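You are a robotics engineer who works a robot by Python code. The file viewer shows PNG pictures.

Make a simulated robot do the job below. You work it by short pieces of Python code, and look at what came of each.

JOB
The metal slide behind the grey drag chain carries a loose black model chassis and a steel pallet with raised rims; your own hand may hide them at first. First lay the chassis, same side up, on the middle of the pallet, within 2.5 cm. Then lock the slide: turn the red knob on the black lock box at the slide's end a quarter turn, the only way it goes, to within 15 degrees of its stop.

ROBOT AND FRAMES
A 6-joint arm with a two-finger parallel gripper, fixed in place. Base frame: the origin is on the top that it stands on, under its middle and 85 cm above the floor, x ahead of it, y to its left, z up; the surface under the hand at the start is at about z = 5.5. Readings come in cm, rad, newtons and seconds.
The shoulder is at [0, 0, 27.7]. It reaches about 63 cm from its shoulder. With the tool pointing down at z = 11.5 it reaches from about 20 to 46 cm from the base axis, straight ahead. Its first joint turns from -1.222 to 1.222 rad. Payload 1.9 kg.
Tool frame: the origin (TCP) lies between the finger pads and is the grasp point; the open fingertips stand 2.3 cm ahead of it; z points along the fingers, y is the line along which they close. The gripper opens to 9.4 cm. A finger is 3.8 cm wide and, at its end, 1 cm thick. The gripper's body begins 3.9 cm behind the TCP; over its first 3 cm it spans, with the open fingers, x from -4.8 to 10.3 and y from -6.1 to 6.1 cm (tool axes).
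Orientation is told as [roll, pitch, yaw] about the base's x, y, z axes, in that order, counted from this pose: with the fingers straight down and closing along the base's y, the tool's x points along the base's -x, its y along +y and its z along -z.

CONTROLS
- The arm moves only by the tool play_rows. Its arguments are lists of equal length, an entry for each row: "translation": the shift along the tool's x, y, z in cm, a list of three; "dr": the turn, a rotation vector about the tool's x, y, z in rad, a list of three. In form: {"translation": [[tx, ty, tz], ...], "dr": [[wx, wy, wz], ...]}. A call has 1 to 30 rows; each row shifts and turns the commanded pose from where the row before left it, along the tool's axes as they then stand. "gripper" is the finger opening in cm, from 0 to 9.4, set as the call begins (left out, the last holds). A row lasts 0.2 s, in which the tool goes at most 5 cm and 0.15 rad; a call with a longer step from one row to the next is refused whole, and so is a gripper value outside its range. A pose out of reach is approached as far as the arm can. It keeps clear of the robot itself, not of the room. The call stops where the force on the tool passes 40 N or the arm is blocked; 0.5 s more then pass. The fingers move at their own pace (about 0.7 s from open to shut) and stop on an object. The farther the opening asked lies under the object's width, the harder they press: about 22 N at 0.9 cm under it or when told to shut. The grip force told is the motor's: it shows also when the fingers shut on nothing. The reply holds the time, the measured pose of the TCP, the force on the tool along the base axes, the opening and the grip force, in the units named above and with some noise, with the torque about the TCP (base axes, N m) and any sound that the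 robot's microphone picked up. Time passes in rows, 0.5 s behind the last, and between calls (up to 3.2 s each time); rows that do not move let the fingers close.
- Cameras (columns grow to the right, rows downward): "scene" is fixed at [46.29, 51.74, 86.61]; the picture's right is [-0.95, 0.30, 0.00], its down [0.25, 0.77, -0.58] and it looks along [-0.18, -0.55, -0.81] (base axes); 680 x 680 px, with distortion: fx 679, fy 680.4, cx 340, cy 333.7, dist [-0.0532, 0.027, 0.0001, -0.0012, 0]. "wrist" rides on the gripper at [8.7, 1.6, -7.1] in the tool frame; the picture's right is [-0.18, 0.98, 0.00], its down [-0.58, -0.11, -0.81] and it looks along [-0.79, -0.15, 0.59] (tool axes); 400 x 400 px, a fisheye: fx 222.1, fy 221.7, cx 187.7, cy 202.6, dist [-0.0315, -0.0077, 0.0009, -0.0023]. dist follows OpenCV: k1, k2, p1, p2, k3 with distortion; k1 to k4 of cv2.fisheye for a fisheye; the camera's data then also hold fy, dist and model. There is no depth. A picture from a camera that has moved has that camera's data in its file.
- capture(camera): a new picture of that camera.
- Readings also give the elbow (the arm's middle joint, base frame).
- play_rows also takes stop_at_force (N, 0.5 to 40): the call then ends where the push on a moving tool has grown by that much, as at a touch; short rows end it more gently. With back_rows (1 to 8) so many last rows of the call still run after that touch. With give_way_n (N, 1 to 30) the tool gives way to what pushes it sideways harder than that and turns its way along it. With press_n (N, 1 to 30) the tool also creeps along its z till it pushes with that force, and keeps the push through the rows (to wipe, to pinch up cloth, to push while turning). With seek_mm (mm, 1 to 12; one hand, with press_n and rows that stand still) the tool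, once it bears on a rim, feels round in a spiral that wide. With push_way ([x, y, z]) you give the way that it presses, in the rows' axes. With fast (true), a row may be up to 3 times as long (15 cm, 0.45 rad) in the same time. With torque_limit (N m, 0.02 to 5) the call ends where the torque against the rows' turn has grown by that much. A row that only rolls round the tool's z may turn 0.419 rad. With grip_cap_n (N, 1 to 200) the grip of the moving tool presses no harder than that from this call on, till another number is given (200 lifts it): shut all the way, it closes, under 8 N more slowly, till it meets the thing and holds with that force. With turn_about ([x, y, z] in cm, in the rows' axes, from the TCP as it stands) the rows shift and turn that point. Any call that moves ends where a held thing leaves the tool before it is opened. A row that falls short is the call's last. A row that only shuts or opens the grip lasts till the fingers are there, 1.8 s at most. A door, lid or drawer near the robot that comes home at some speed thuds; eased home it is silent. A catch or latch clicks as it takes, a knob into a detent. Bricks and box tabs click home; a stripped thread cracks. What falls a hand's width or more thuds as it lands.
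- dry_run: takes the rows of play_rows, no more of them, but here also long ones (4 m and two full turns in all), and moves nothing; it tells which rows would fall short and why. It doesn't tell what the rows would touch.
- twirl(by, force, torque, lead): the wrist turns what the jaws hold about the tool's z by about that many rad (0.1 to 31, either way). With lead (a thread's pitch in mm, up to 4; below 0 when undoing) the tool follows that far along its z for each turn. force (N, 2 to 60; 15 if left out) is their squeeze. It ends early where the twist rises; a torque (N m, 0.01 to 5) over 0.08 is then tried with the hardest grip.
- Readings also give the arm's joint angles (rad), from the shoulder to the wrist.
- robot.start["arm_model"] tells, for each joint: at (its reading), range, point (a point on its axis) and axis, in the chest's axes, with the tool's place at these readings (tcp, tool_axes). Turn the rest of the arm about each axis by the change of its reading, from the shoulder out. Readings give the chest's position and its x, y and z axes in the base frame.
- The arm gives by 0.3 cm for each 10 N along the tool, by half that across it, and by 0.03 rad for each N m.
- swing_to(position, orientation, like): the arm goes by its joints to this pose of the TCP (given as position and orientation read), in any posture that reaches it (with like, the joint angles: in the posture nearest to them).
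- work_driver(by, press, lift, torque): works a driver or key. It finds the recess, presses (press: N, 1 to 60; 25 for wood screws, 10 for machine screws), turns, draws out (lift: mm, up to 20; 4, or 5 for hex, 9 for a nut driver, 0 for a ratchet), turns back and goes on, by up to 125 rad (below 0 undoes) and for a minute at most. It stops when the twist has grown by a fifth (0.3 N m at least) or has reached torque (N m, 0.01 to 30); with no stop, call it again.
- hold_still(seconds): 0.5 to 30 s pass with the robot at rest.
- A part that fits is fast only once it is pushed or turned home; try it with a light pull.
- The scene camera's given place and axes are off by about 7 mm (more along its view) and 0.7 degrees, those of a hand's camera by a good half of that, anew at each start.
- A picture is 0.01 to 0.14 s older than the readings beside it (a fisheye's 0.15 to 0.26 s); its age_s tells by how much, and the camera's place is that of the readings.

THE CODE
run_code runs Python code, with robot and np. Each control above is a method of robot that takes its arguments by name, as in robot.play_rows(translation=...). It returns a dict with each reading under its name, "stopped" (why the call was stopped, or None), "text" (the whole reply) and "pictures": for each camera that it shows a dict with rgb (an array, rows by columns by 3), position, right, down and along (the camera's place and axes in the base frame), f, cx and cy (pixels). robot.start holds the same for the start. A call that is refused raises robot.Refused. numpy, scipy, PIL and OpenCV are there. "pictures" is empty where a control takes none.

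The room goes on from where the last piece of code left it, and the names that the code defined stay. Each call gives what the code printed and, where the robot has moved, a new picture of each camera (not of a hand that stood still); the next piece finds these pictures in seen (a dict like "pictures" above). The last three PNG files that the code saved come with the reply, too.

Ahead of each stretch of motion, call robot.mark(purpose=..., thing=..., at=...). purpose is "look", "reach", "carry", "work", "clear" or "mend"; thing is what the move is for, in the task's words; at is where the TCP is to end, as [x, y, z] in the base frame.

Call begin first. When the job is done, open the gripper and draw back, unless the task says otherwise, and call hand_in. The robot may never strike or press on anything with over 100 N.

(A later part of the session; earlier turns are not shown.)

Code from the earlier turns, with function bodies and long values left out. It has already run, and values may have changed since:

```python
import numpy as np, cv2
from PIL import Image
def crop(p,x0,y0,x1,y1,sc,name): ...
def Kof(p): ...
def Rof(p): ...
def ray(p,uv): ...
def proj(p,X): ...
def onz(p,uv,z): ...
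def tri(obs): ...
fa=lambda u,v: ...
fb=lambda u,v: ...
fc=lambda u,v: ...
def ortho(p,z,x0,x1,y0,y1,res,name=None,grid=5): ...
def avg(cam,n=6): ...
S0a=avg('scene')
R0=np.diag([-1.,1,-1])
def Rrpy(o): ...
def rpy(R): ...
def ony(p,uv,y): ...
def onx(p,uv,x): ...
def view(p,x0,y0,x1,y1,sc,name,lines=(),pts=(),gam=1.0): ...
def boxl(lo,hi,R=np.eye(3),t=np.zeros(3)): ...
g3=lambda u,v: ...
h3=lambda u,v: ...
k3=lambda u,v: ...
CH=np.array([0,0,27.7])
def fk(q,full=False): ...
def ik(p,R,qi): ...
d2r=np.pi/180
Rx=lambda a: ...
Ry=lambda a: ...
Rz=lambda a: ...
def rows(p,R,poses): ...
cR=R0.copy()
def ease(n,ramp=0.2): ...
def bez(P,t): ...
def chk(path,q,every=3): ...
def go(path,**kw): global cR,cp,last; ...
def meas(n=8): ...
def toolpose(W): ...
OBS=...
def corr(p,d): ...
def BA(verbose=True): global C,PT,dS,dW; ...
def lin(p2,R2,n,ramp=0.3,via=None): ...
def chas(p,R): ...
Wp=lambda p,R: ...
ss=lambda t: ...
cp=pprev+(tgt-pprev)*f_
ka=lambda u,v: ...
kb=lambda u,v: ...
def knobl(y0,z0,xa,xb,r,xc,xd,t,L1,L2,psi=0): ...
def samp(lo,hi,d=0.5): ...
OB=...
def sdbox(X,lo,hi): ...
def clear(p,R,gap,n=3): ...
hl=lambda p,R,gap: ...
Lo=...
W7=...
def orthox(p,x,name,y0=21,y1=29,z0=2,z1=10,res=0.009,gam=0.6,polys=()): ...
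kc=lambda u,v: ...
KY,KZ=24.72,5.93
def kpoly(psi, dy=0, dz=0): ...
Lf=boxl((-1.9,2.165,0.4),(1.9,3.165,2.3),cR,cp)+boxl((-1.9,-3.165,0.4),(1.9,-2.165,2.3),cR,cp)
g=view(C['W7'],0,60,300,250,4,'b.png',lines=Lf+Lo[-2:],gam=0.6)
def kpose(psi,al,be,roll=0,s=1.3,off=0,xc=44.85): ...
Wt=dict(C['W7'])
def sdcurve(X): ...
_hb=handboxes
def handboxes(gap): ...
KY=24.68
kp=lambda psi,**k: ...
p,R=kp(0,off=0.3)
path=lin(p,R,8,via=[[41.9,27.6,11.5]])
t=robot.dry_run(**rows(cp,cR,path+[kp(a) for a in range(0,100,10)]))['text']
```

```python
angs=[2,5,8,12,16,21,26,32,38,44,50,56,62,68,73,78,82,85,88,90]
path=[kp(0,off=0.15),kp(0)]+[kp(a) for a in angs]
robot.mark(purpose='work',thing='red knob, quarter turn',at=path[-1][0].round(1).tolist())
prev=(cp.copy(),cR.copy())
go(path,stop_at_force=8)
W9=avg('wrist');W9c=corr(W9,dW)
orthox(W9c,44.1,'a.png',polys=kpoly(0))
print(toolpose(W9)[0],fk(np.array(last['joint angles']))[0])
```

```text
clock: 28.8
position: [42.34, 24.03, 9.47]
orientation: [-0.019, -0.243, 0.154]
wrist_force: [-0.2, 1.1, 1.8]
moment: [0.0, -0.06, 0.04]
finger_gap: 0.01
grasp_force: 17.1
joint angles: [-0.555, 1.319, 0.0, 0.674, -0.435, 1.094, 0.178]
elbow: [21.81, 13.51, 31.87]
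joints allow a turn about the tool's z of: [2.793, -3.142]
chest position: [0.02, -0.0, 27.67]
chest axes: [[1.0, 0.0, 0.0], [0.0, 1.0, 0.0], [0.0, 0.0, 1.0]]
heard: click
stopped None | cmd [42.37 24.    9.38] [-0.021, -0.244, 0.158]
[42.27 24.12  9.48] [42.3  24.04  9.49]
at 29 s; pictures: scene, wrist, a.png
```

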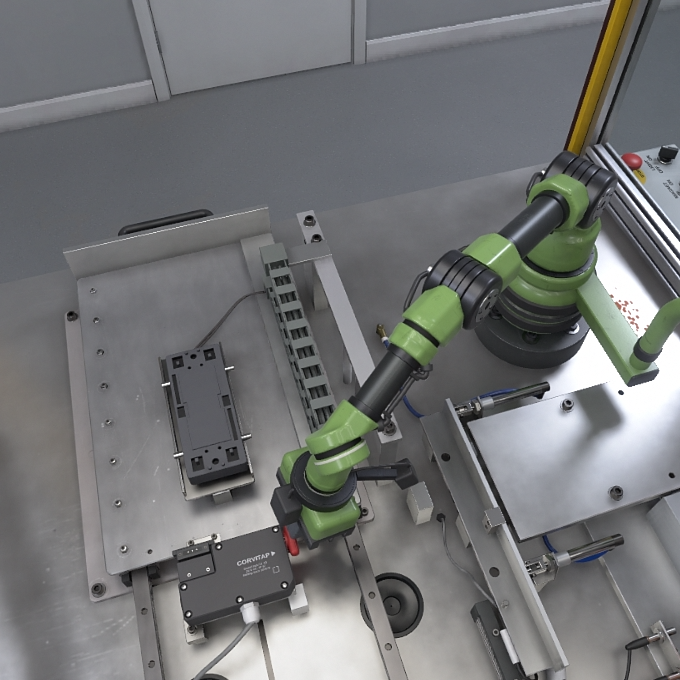

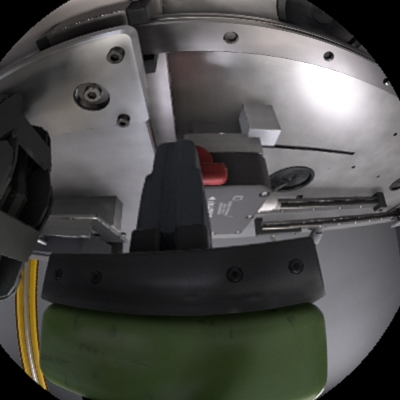

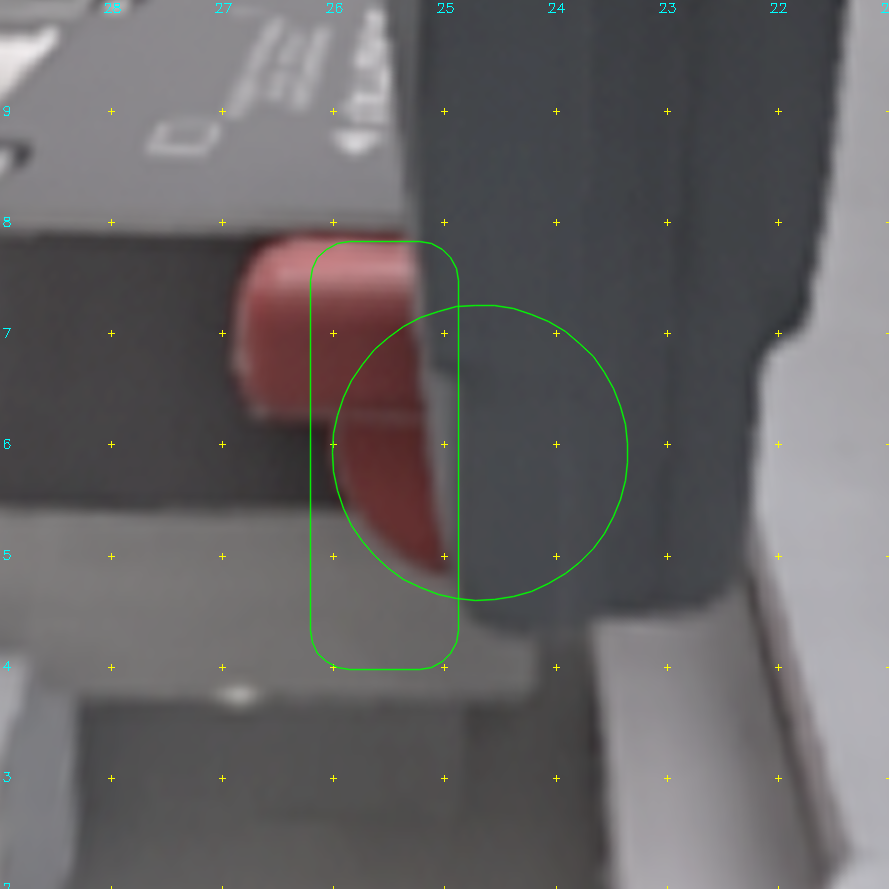

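```python
pe=np.array([39.5,25.8,23.0])
robot.mark(purpose='clear',thing='red knob on the lock box',at=pe.tolist())
path=lin(np.array([41.9,25.6,14.0]),cR,5,via=[cp+[-0.1,0.3,1.8]])
print([clear(a,b,0,2) for a,b in path])
path2=[(bez([path[-1][0],[41.2,26.8,18.5],pe],t),cR) for t in ease(7,0.3)]
print([clear(a,b,6,1)[0] for a,b in path2])
t=robot.dry_run(**rows(cp,cR,path+path2))['text'];print(t)
if 'every row' in t:
    go(path)
    W10=avg('wrist');W10c=corr(W10,dW)
    orthox(W10c,44.05,'a.png',polys=kpoly(90))
```

```text
[[(0.6, 'f-', 'box'), (0.8, 'body', 'curve')], [(1.1, 'body', 'curve'), (1.6, 'f-', 'box')], [(1.7, 'body', 'curve'), (2.9, 'f+', 'box')], [(2.9, 'body', 'curve'), (3.8, 'cam', 'bar')], [(3.4, 'body', 'curve'), (4.2, 'cam', 'bar')]]
[(2.9, 'F-', 'curve'), (3.3, 'F-', 'curve'), (3.9, 'f-', 'curve'), (4.6, 'f-', 'curve'), (5.6, 'f-', 'curve'), (6.3, 'f-', 'curve'), (6.6, 'f-', 'curve')]
every row is in reach
clock: 30.3
position: [41.81, 25.69, 14.02]
orientation: [-0.019, -0.243, 0.154]
wrist_force: [0.1, -0.7, 0.0]
moment: [0.0, 0.02, 0.04]
finger_gap: 0.01
grasp_force: 17.2
joint angles: [-0.592, 1.264, 0.0, 0.574, -0.494, 1.288, 0.131]
elbow: [20.85, 14.13, 33.08]
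joints allow a turn about the tool's z of: [2.793, -3.142]
chest position: [0.02, -0.0, 27.67]
chest axes: [[1.0, 0.0, 0.0], [0.0, 1.0, 0.0], [0.0, 0.0, 1.0]]
stopped None | cmd [41.9 25.6 14. ] [-0.021, -0.244, 0.158]
at 30 s; pictures: scene, wrist, a.png
```

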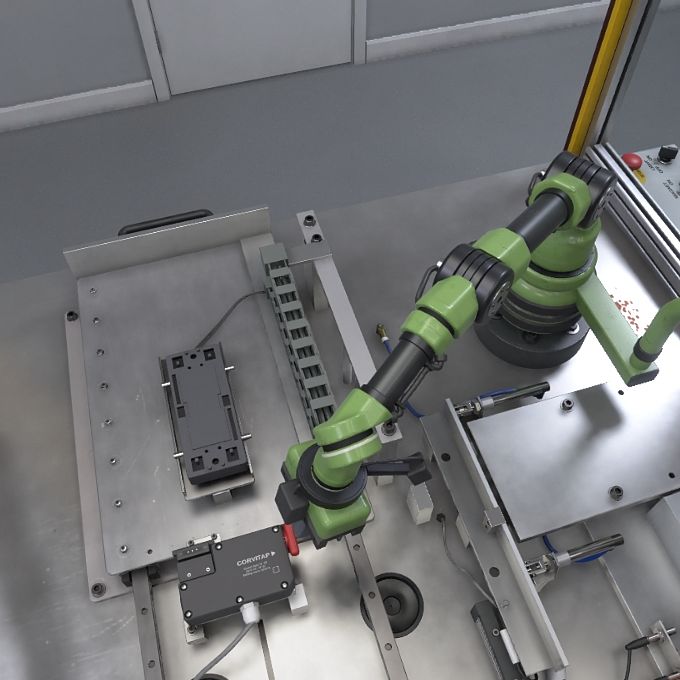

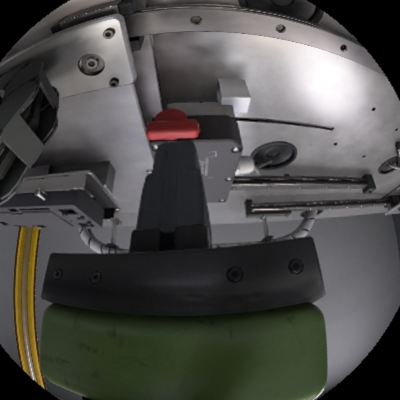

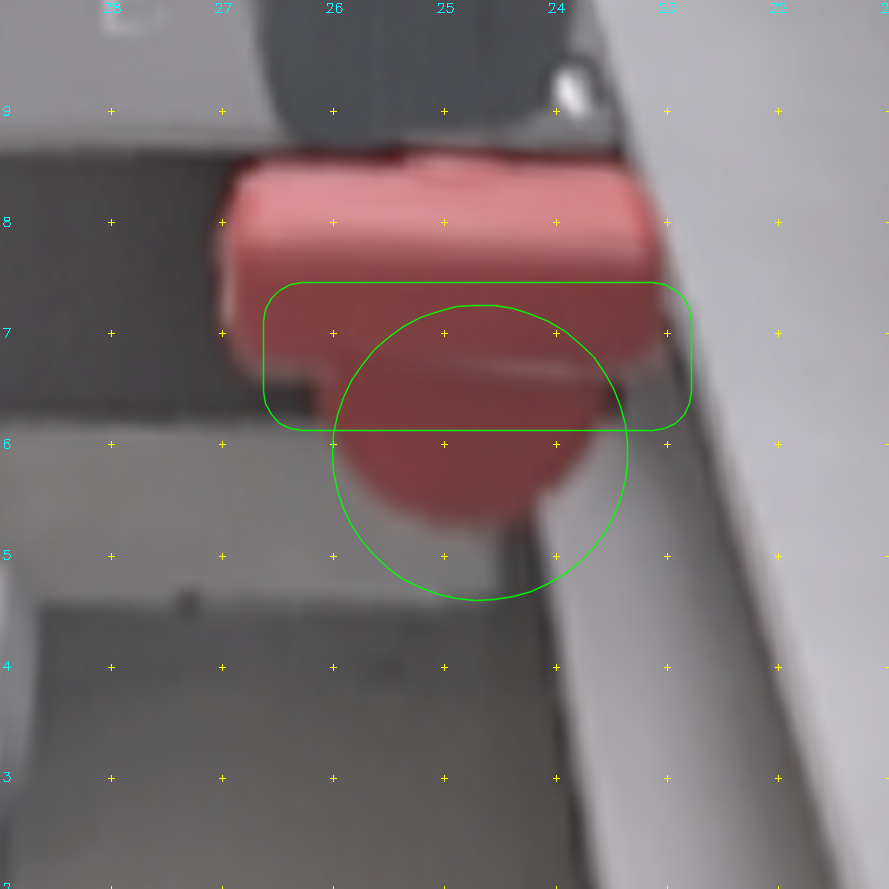

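```python
path2=[(bez([cp,[42,27.6,18.5],[39.5,26.5,24.0]],t),cR) for t in ease(7,0.3)]
cl=[clear(a,b,min(9.4,4+2.7*i),1)[0] for i,(a,b) in enumerate(path2)];print(cl)
t=robot.dry_run(**rows(cp,cR,path2))['text'];print(t)
if 'every row' not in t:
    path2=[(bez([cp,[41.2,26.8,18.5],pe],t),cR) for t in ease(7,0.3)]
    cl=[clear(a,b,min(9.4,4+2.7*i),1)[0] for i,(a,b) in enumerate(path2)];print(cl)
if min(cl)[0]>1.2:
    robot.mark(purpose='clear',thing='red knob on the lock box',at=path2[-1][0].round(1).tolist())
    go(path2,gripper=9.4)
SE=avg('scene')
d=np.abs(SE['rgb'].astype(int)-S0a['rgb'].astype(int)).max(2);Image.fromarray(np.clip(d*4,0,255).astype(np.uint8)).save('a.png')
gE=view(corr(SE,dS),140,325,320,580,4,'b.png',gam=0.8)
print('chassis',(PT['n_rect1']+PT['n_rect2'])/2,'pallet',np.mean([PT[k] for k in('pA1','pA2','pB1','pB2')],0))
```

```text
[(3.6, 'F-', 'curve'), (3.5, 'F-', 'curve'), (3.6, 'f-', 'curve'), (4.4, 'f-', 'curve'), (5.5, 'f-', 'curve'), (6.6, 'f-', 'curve'), (6.9, 'f-', 'curve')]
every row is in reach
clock: 32.2
position: [39.26, 26.66, 23.95]
orientation: [-0.017, -0.244, 0.156]
wrist_force: [0.1, -0.2, -0.7]
moment: [0.01, -0.01, 0.0]
finger_gap: 9.34
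grasp_force: 0.0
joint angles: [-0.641, 1.066, 0.0, 0.522, -0.611, 1.607, 0.023]
elbow: [19.17, 13.87, 37.89]
joints allow a turn about the tool's z of: [2.967, -2.967]
chest position: [0.02, -0.0, 27.67]
chest axes: [[1.0, 0.0, 0.0], [0.0, 1.0, 0.0], [0.0, 0.0, 1.0]]
stopped None | cmd [39.5 26.5 24. ] [-0.021, -0.244, 0.158]
chassis [50.78  6.96 11.75] pallet [51.15  6.82  8.83]
at 32 s; pictures: scene, wrist, a.png, b.png
```

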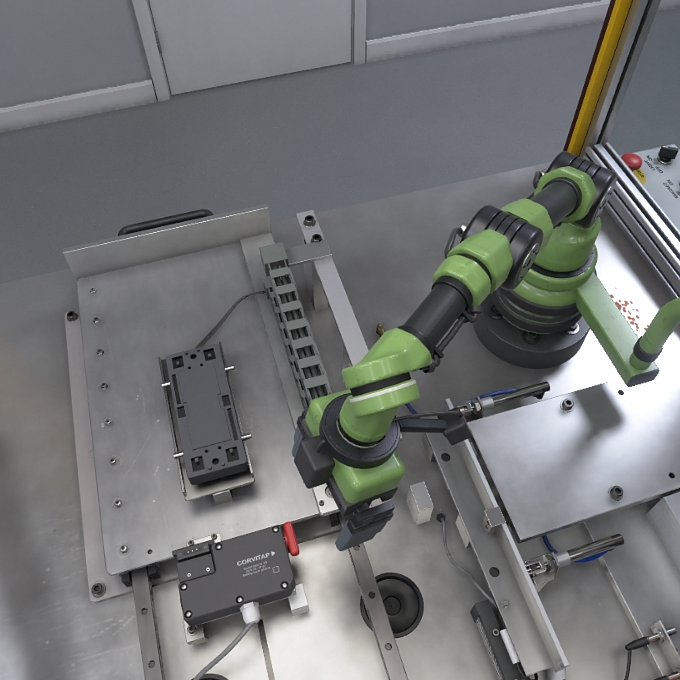

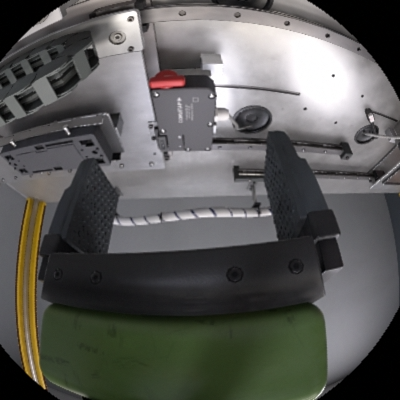

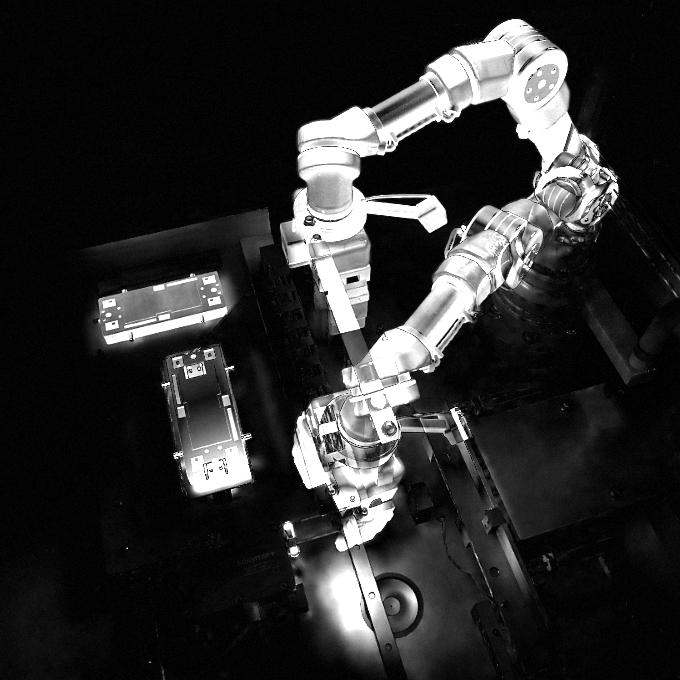

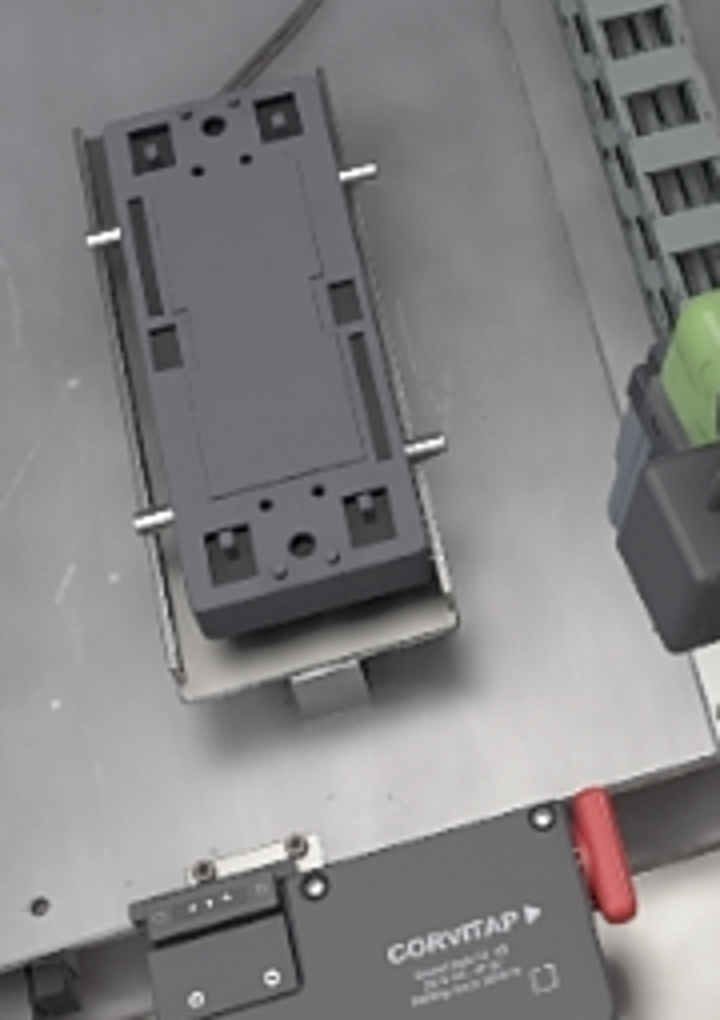

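Request:
hand_in()

```text
Handed in.
```

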